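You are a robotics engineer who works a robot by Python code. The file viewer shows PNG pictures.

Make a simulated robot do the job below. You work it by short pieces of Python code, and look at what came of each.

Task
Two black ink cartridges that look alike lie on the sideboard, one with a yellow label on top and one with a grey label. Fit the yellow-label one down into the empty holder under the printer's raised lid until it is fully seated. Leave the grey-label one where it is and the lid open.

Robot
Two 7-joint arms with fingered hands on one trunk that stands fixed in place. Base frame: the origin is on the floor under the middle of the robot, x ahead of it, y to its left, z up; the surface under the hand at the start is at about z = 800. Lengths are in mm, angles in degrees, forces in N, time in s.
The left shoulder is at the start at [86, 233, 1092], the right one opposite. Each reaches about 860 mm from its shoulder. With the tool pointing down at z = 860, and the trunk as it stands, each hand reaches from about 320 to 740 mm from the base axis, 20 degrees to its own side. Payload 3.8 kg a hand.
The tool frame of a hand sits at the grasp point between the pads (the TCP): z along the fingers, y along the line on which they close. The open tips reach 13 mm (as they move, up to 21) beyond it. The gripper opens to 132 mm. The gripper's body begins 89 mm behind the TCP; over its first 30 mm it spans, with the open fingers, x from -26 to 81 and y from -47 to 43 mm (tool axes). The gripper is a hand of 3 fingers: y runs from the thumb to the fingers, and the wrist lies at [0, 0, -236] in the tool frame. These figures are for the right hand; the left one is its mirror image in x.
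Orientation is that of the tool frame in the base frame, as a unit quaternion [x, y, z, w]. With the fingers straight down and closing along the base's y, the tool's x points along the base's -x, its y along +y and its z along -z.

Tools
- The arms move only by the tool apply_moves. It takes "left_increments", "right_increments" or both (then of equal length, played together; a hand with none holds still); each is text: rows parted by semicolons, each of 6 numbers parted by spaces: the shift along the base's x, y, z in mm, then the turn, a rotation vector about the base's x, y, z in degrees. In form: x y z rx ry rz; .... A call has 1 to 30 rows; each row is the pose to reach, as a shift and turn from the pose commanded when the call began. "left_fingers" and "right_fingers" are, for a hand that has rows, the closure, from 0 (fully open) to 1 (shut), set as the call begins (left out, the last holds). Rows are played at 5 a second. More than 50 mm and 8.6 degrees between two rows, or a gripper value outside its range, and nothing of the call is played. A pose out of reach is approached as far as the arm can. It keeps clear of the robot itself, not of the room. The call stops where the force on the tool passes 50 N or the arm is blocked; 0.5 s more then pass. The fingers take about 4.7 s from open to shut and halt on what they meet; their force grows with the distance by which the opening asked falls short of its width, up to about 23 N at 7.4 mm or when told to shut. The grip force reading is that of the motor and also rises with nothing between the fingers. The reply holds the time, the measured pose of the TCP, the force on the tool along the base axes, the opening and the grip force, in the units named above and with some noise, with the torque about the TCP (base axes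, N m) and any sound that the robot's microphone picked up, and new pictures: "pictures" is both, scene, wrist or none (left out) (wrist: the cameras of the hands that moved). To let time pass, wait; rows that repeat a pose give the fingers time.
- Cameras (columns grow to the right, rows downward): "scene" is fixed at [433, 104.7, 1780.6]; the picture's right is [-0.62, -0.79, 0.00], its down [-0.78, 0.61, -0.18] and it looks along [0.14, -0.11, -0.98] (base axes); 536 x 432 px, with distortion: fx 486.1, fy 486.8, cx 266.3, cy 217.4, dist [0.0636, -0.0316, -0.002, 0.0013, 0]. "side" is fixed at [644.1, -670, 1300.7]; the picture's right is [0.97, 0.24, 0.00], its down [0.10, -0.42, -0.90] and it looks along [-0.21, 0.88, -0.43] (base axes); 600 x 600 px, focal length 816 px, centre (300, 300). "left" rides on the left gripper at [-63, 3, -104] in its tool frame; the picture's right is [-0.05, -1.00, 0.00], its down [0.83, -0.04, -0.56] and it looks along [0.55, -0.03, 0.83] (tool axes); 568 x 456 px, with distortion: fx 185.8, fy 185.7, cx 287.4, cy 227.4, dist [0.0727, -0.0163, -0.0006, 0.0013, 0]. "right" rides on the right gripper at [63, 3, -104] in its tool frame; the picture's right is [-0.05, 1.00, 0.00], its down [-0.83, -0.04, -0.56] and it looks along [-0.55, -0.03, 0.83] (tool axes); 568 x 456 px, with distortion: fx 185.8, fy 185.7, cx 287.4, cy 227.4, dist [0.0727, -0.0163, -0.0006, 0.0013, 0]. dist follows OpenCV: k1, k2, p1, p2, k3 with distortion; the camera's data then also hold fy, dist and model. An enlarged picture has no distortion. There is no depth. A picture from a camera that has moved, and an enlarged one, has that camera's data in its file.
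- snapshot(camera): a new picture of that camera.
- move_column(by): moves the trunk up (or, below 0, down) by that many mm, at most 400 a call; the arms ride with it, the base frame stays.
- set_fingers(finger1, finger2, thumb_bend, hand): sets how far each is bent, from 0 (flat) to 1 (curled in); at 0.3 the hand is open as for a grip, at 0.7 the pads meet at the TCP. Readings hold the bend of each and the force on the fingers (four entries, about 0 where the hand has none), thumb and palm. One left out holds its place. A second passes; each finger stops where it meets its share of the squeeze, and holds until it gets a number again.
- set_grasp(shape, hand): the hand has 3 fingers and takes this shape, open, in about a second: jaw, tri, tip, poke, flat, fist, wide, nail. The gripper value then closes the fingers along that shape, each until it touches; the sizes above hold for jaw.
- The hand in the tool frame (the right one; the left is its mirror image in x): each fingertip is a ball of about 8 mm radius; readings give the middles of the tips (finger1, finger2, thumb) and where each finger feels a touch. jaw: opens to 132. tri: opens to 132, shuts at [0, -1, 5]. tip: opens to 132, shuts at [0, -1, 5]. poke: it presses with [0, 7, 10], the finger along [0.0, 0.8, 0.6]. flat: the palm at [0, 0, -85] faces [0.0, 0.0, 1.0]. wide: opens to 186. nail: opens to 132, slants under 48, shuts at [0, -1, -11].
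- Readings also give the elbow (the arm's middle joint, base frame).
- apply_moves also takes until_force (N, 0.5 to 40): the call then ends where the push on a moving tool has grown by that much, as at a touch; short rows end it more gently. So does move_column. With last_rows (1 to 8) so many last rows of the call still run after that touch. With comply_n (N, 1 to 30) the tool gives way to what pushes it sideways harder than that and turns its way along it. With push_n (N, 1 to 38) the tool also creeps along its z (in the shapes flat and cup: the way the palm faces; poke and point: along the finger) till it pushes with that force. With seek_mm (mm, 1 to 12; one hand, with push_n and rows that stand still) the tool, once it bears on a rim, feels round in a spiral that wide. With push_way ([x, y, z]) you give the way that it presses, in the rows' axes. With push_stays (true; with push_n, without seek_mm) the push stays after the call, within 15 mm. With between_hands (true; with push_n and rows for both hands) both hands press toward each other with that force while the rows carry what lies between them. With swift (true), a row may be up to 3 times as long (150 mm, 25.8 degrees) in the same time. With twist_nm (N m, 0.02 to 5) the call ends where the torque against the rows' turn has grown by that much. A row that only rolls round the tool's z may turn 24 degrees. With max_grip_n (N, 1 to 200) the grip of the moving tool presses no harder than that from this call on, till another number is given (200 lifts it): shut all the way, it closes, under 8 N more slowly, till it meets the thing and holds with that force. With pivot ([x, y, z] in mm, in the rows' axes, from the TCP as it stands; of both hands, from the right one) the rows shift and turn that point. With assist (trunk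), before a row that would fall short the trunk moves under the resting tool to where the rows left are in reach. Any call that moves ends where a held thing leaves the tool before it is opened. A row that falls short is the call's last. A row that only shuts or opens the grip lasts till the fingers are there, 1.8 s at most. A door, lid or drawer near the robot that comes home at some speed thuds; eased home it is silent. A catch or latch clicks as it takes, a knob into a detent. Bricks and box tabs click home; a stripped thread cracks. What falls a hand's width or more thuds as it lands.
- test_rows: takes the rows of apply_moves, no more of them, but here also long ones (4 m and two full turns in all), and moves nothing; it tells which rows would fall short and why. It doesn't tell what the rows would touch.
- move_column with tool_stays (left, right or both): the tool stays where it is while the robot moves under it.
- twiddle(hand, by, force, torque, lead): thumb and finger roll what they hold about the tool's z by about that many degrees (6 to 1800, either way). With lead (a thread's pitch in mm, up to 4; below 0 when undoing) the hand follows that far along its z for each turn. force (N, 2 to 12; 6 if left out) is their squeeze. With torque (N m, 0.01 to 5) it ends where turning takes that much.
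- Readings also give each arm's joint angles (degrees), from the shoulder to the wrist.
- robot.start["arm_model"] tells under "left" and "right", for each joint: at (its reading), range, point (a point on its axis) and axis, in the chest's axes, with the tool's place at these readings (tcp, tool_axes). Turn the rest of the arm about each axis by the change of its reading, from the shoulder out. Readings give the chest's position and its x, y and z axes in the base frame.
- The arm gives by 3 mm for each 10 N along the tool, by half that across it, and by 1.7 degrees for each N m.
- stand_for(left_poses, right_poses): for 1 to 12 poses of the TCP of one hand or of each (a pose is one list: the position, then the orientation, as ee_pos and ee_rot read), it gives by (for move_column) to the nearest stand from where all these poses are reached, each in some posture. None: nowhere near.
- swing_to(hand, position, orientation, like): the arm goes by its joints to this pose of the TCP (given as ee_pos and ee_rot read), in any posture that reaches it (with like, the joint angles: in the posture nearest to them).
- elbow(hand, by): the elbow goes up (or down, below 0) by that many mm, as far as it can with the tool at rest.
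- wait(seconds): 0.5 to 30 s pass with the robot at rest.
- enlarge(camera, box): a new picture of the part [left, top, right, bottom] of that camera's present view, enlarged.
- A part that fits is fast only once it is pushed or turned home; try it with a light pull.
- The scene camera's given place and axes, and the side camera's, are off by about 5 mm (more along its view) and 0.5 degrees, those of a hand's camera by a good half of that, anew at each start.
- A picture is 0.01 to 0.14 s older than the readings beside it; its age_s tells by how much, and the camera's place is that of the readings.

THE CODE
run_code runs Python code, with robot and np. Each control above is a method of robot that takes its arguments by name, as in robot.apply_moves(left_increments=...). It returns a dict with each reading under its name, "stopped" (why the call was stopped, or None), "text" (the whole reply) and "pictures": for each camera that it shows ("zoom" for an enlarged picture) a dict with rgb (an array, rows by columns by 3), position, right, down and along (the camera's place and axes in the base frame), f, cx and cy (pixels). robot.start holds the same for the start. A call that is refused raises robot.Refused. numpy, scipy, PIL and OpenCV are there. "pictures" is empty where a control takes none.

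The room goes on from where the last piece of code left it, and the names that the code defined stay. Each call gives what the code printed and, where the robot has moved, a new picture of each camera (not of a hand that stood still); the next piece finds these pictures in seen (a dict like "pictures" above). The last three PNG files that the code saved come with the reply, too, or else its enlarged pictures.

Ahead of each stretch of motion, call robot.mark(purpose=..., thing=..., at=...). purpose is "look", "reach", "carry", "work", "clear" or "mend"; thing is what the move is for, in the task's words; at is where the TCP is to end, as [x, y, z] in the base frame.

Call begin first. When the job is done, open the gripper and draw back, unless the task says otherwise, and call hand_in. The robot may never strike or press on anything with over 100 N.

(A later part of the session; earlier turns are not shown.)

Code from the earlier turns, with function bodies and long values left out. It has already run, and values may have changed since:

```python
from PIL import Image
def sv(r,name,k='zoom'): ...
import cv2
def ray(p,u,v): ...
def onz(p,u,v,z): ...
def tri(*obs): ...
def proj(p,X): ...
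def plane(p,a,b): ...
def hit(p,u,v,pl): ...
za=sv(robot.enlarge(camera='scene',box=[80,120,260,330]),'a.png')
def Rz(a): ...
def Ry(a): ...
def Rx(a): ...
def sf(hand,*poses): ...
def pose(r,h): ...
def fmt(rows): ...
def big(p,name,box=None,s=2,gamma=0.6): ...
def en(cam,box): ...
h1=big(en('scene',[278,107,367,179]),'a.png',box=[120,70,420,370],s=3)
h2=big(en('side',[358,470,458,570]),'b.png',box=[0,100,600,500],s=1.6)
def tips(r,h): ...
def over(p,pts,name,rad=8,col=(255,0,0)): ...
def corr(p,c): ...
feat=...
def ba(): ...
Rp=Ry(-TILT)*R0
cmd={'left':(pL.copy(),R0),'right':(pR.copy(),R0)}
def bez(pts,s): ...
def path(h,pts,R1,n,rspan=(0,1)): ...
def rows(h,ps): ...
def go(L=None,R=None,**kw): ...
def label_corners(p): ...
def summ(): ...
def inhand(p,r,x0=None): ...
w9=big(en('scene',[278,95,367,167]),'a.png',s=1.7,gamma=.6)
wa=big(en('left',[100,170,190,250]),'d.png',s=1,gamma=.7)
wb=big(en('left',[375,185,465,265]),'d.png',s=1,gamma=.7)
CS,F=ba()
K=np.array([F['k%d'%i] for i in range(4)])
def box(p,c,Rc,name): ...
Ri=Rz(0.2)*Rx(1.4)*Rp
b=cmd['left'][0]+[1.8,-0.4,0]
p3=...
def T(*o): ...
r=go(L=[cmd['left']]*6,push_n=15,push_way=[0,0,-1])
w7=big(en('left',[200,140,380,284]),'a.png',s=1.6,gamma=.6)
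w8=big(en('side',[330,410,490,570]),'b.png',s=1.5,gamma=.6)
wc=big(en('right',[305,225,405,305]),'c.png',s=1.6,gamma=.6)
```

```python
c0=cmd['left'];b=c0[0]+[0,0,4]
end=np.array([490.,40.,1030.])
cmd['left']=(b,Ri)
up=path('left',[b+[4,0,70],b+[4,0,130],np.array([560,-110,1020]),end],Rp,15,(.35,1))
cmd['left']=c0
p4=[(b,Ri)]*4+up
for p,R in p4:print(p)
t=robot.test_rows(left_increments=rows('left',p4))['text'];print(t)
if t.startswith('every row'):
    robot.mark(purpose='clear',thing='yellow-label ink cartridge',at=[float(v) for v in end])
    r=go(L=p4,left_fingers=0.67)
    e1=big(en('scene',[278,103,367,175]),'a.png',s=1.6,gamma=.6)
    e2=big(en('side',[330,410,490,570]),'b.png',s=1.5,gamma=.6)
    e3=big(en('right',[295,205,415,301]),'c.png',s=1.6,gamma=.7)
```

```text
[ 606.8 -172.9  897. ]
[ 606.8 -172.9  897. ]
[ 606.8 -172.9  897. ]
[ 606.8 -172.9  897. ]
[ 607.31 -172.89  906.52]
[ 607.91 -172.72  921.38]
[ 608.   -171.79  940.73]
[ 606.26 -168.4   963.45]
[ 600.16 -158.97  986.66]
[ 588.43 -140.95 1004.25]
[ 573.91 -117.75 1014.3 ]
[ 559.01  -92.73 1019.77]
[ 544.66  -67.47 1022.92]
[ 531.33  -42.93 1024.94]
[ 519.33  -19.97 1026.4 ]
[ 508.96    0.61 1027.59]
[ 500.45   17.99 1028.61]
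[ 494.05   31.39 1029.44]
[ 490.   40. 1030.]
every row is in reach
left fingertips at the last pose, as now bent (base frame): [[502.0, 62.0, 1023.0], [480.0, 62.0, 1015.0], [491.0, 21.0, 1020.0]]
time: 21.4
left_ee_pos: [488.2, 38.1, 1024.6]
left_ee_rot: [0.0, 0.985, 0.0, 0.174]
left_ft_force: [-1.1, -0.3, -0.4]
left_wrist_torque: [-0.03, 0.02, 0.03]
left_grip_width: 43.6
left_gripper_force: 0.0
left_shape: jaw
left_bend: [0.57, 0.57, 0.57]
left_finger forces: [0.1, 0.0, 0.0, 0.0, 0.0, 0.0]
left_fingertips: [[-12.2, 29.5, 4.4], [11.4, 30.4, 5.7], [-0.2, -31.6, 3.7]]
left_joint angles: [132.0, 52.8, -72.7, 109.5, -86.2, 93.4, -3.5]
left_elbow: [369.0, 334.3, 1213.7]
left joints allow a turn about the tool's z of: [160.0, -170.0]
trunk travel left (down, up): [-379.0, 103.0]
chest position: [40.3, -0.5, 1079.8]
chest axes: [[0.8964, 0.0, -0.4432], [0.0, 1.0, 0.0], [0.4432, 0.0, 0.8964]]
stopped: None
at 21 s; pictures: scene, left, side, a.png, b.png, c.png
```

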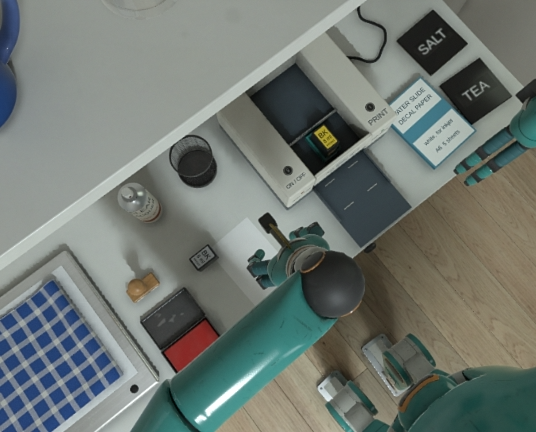

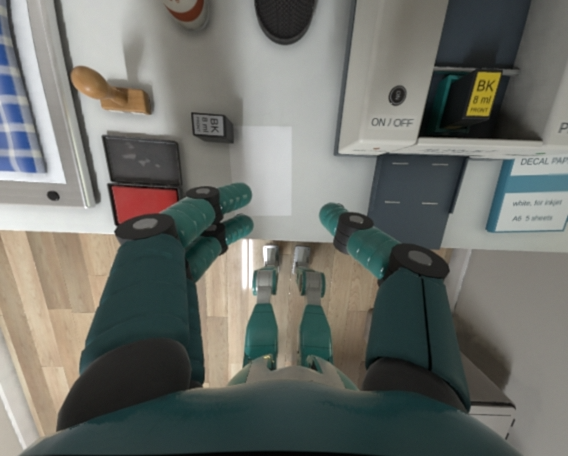

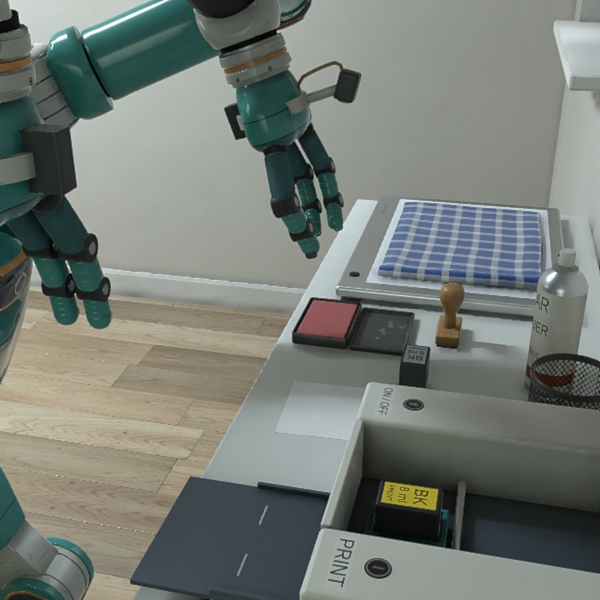

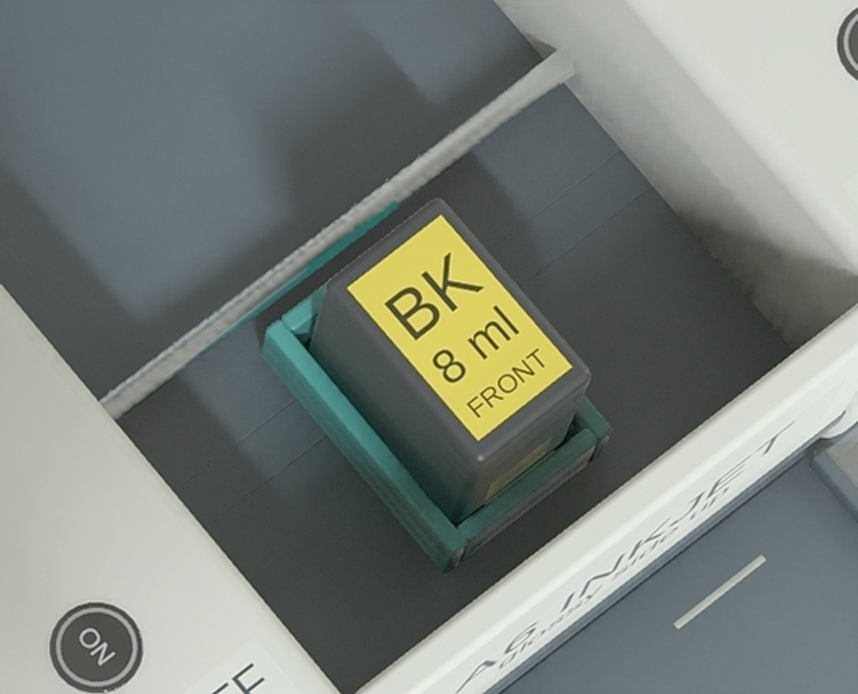

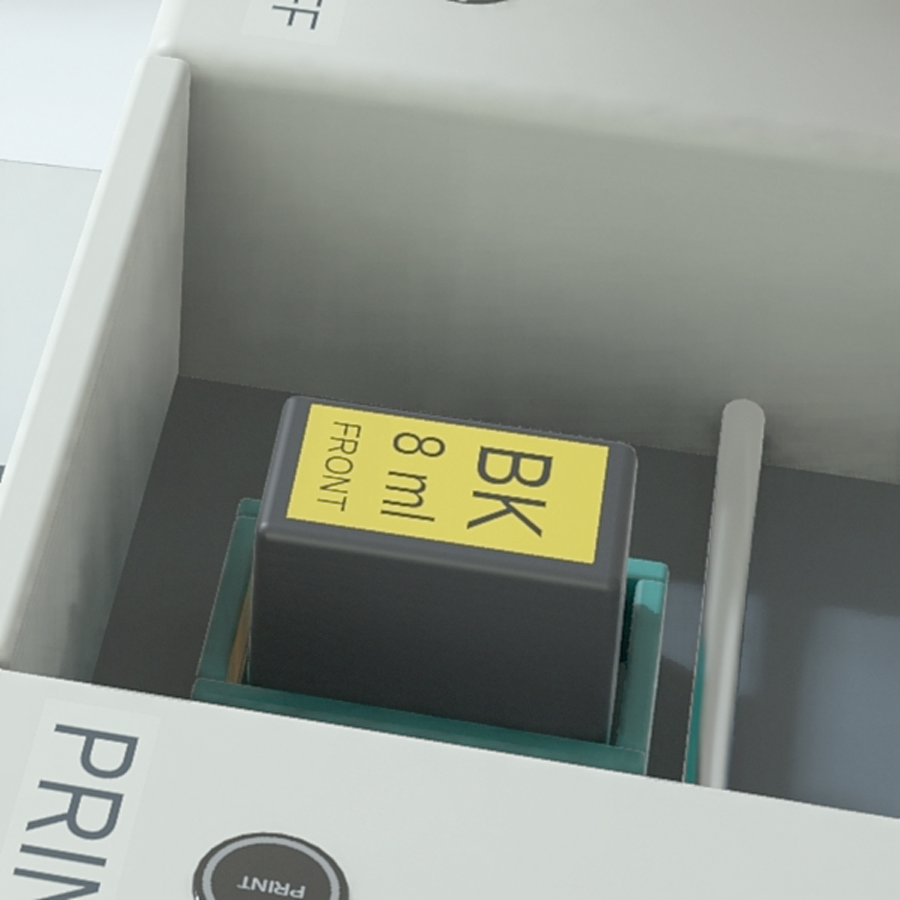

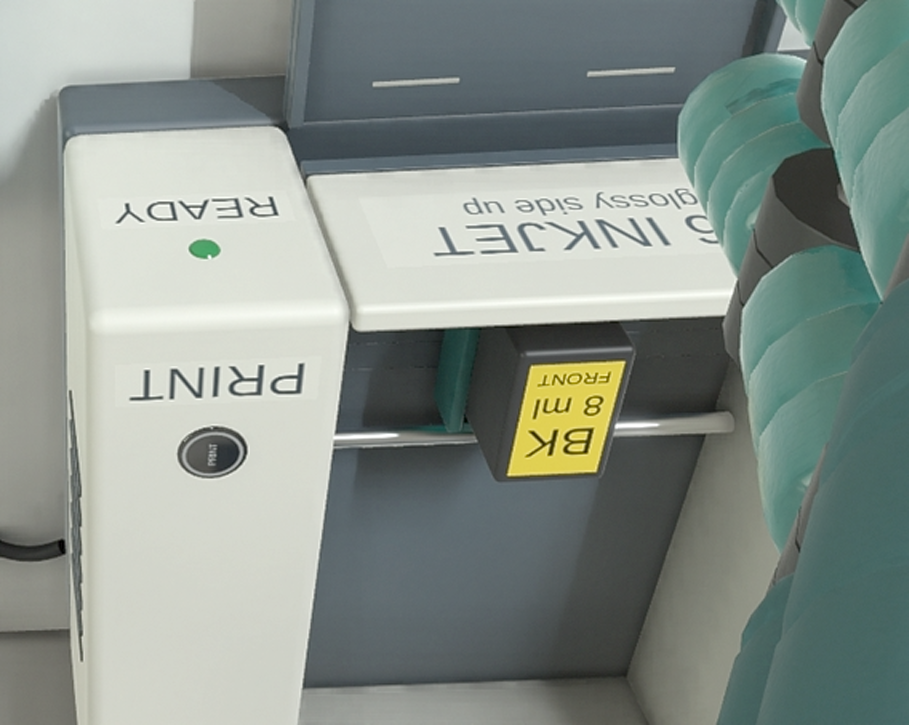

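```python
for a,b in [((346,286),(608,447)),((441,214),(592,564)),((573,367),(286,517)),((479,441),(311,405))]: print(T(('scene',e1,a),('side',e2,b)))
print('floor',F['hole0'][2],F['hole1'][2],'height',np.mean([F['y%d'%i][2] for i in range(4)])-(F['pa0'][2]+F['pa1'][2])/2)
Image.fromarray(robot.snapshot(camera='right')['pictures']['right']['rgb']).save('a.png')
Image.fromarray(np.hstack([za['rgb'],en('scene',[80,120,260,330])['rgb']])).save('b.png')
```

```text
(array([ 627.8, -160.4,  903.2]), [0.2, 0.2])
(array([ 627.7, -184.6,  903.1]), [0.1, 0.1])
(array([ 587.6, -184.7,  903.2]), [0.1, 0.1])
(array([ 587.4, -160.7,  903. ]), [0.1, 0.1])
floor 861.072880092044 860.5137099237367 height 41.40833885345694
at 21 s; pictures: a.png, b.png
```

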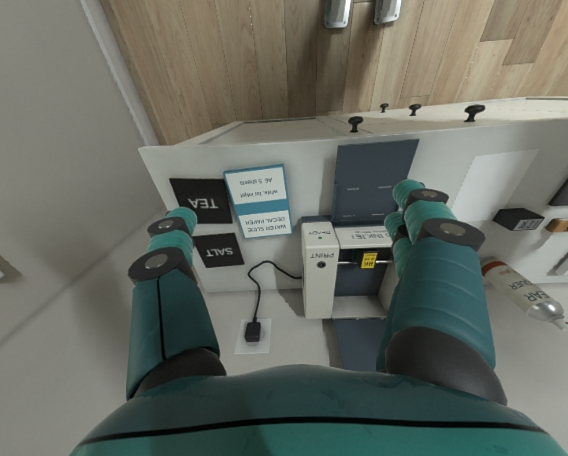

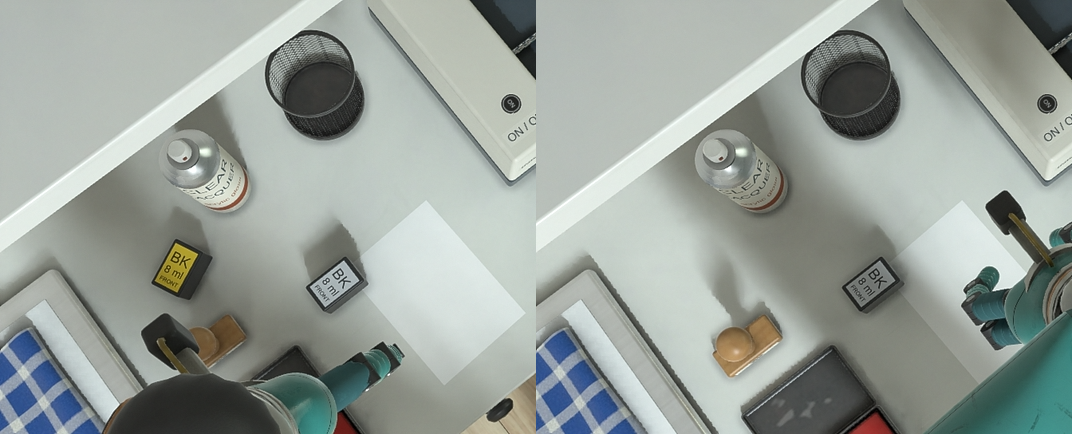

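Request:
hand_in()

```text
Handed in.
```

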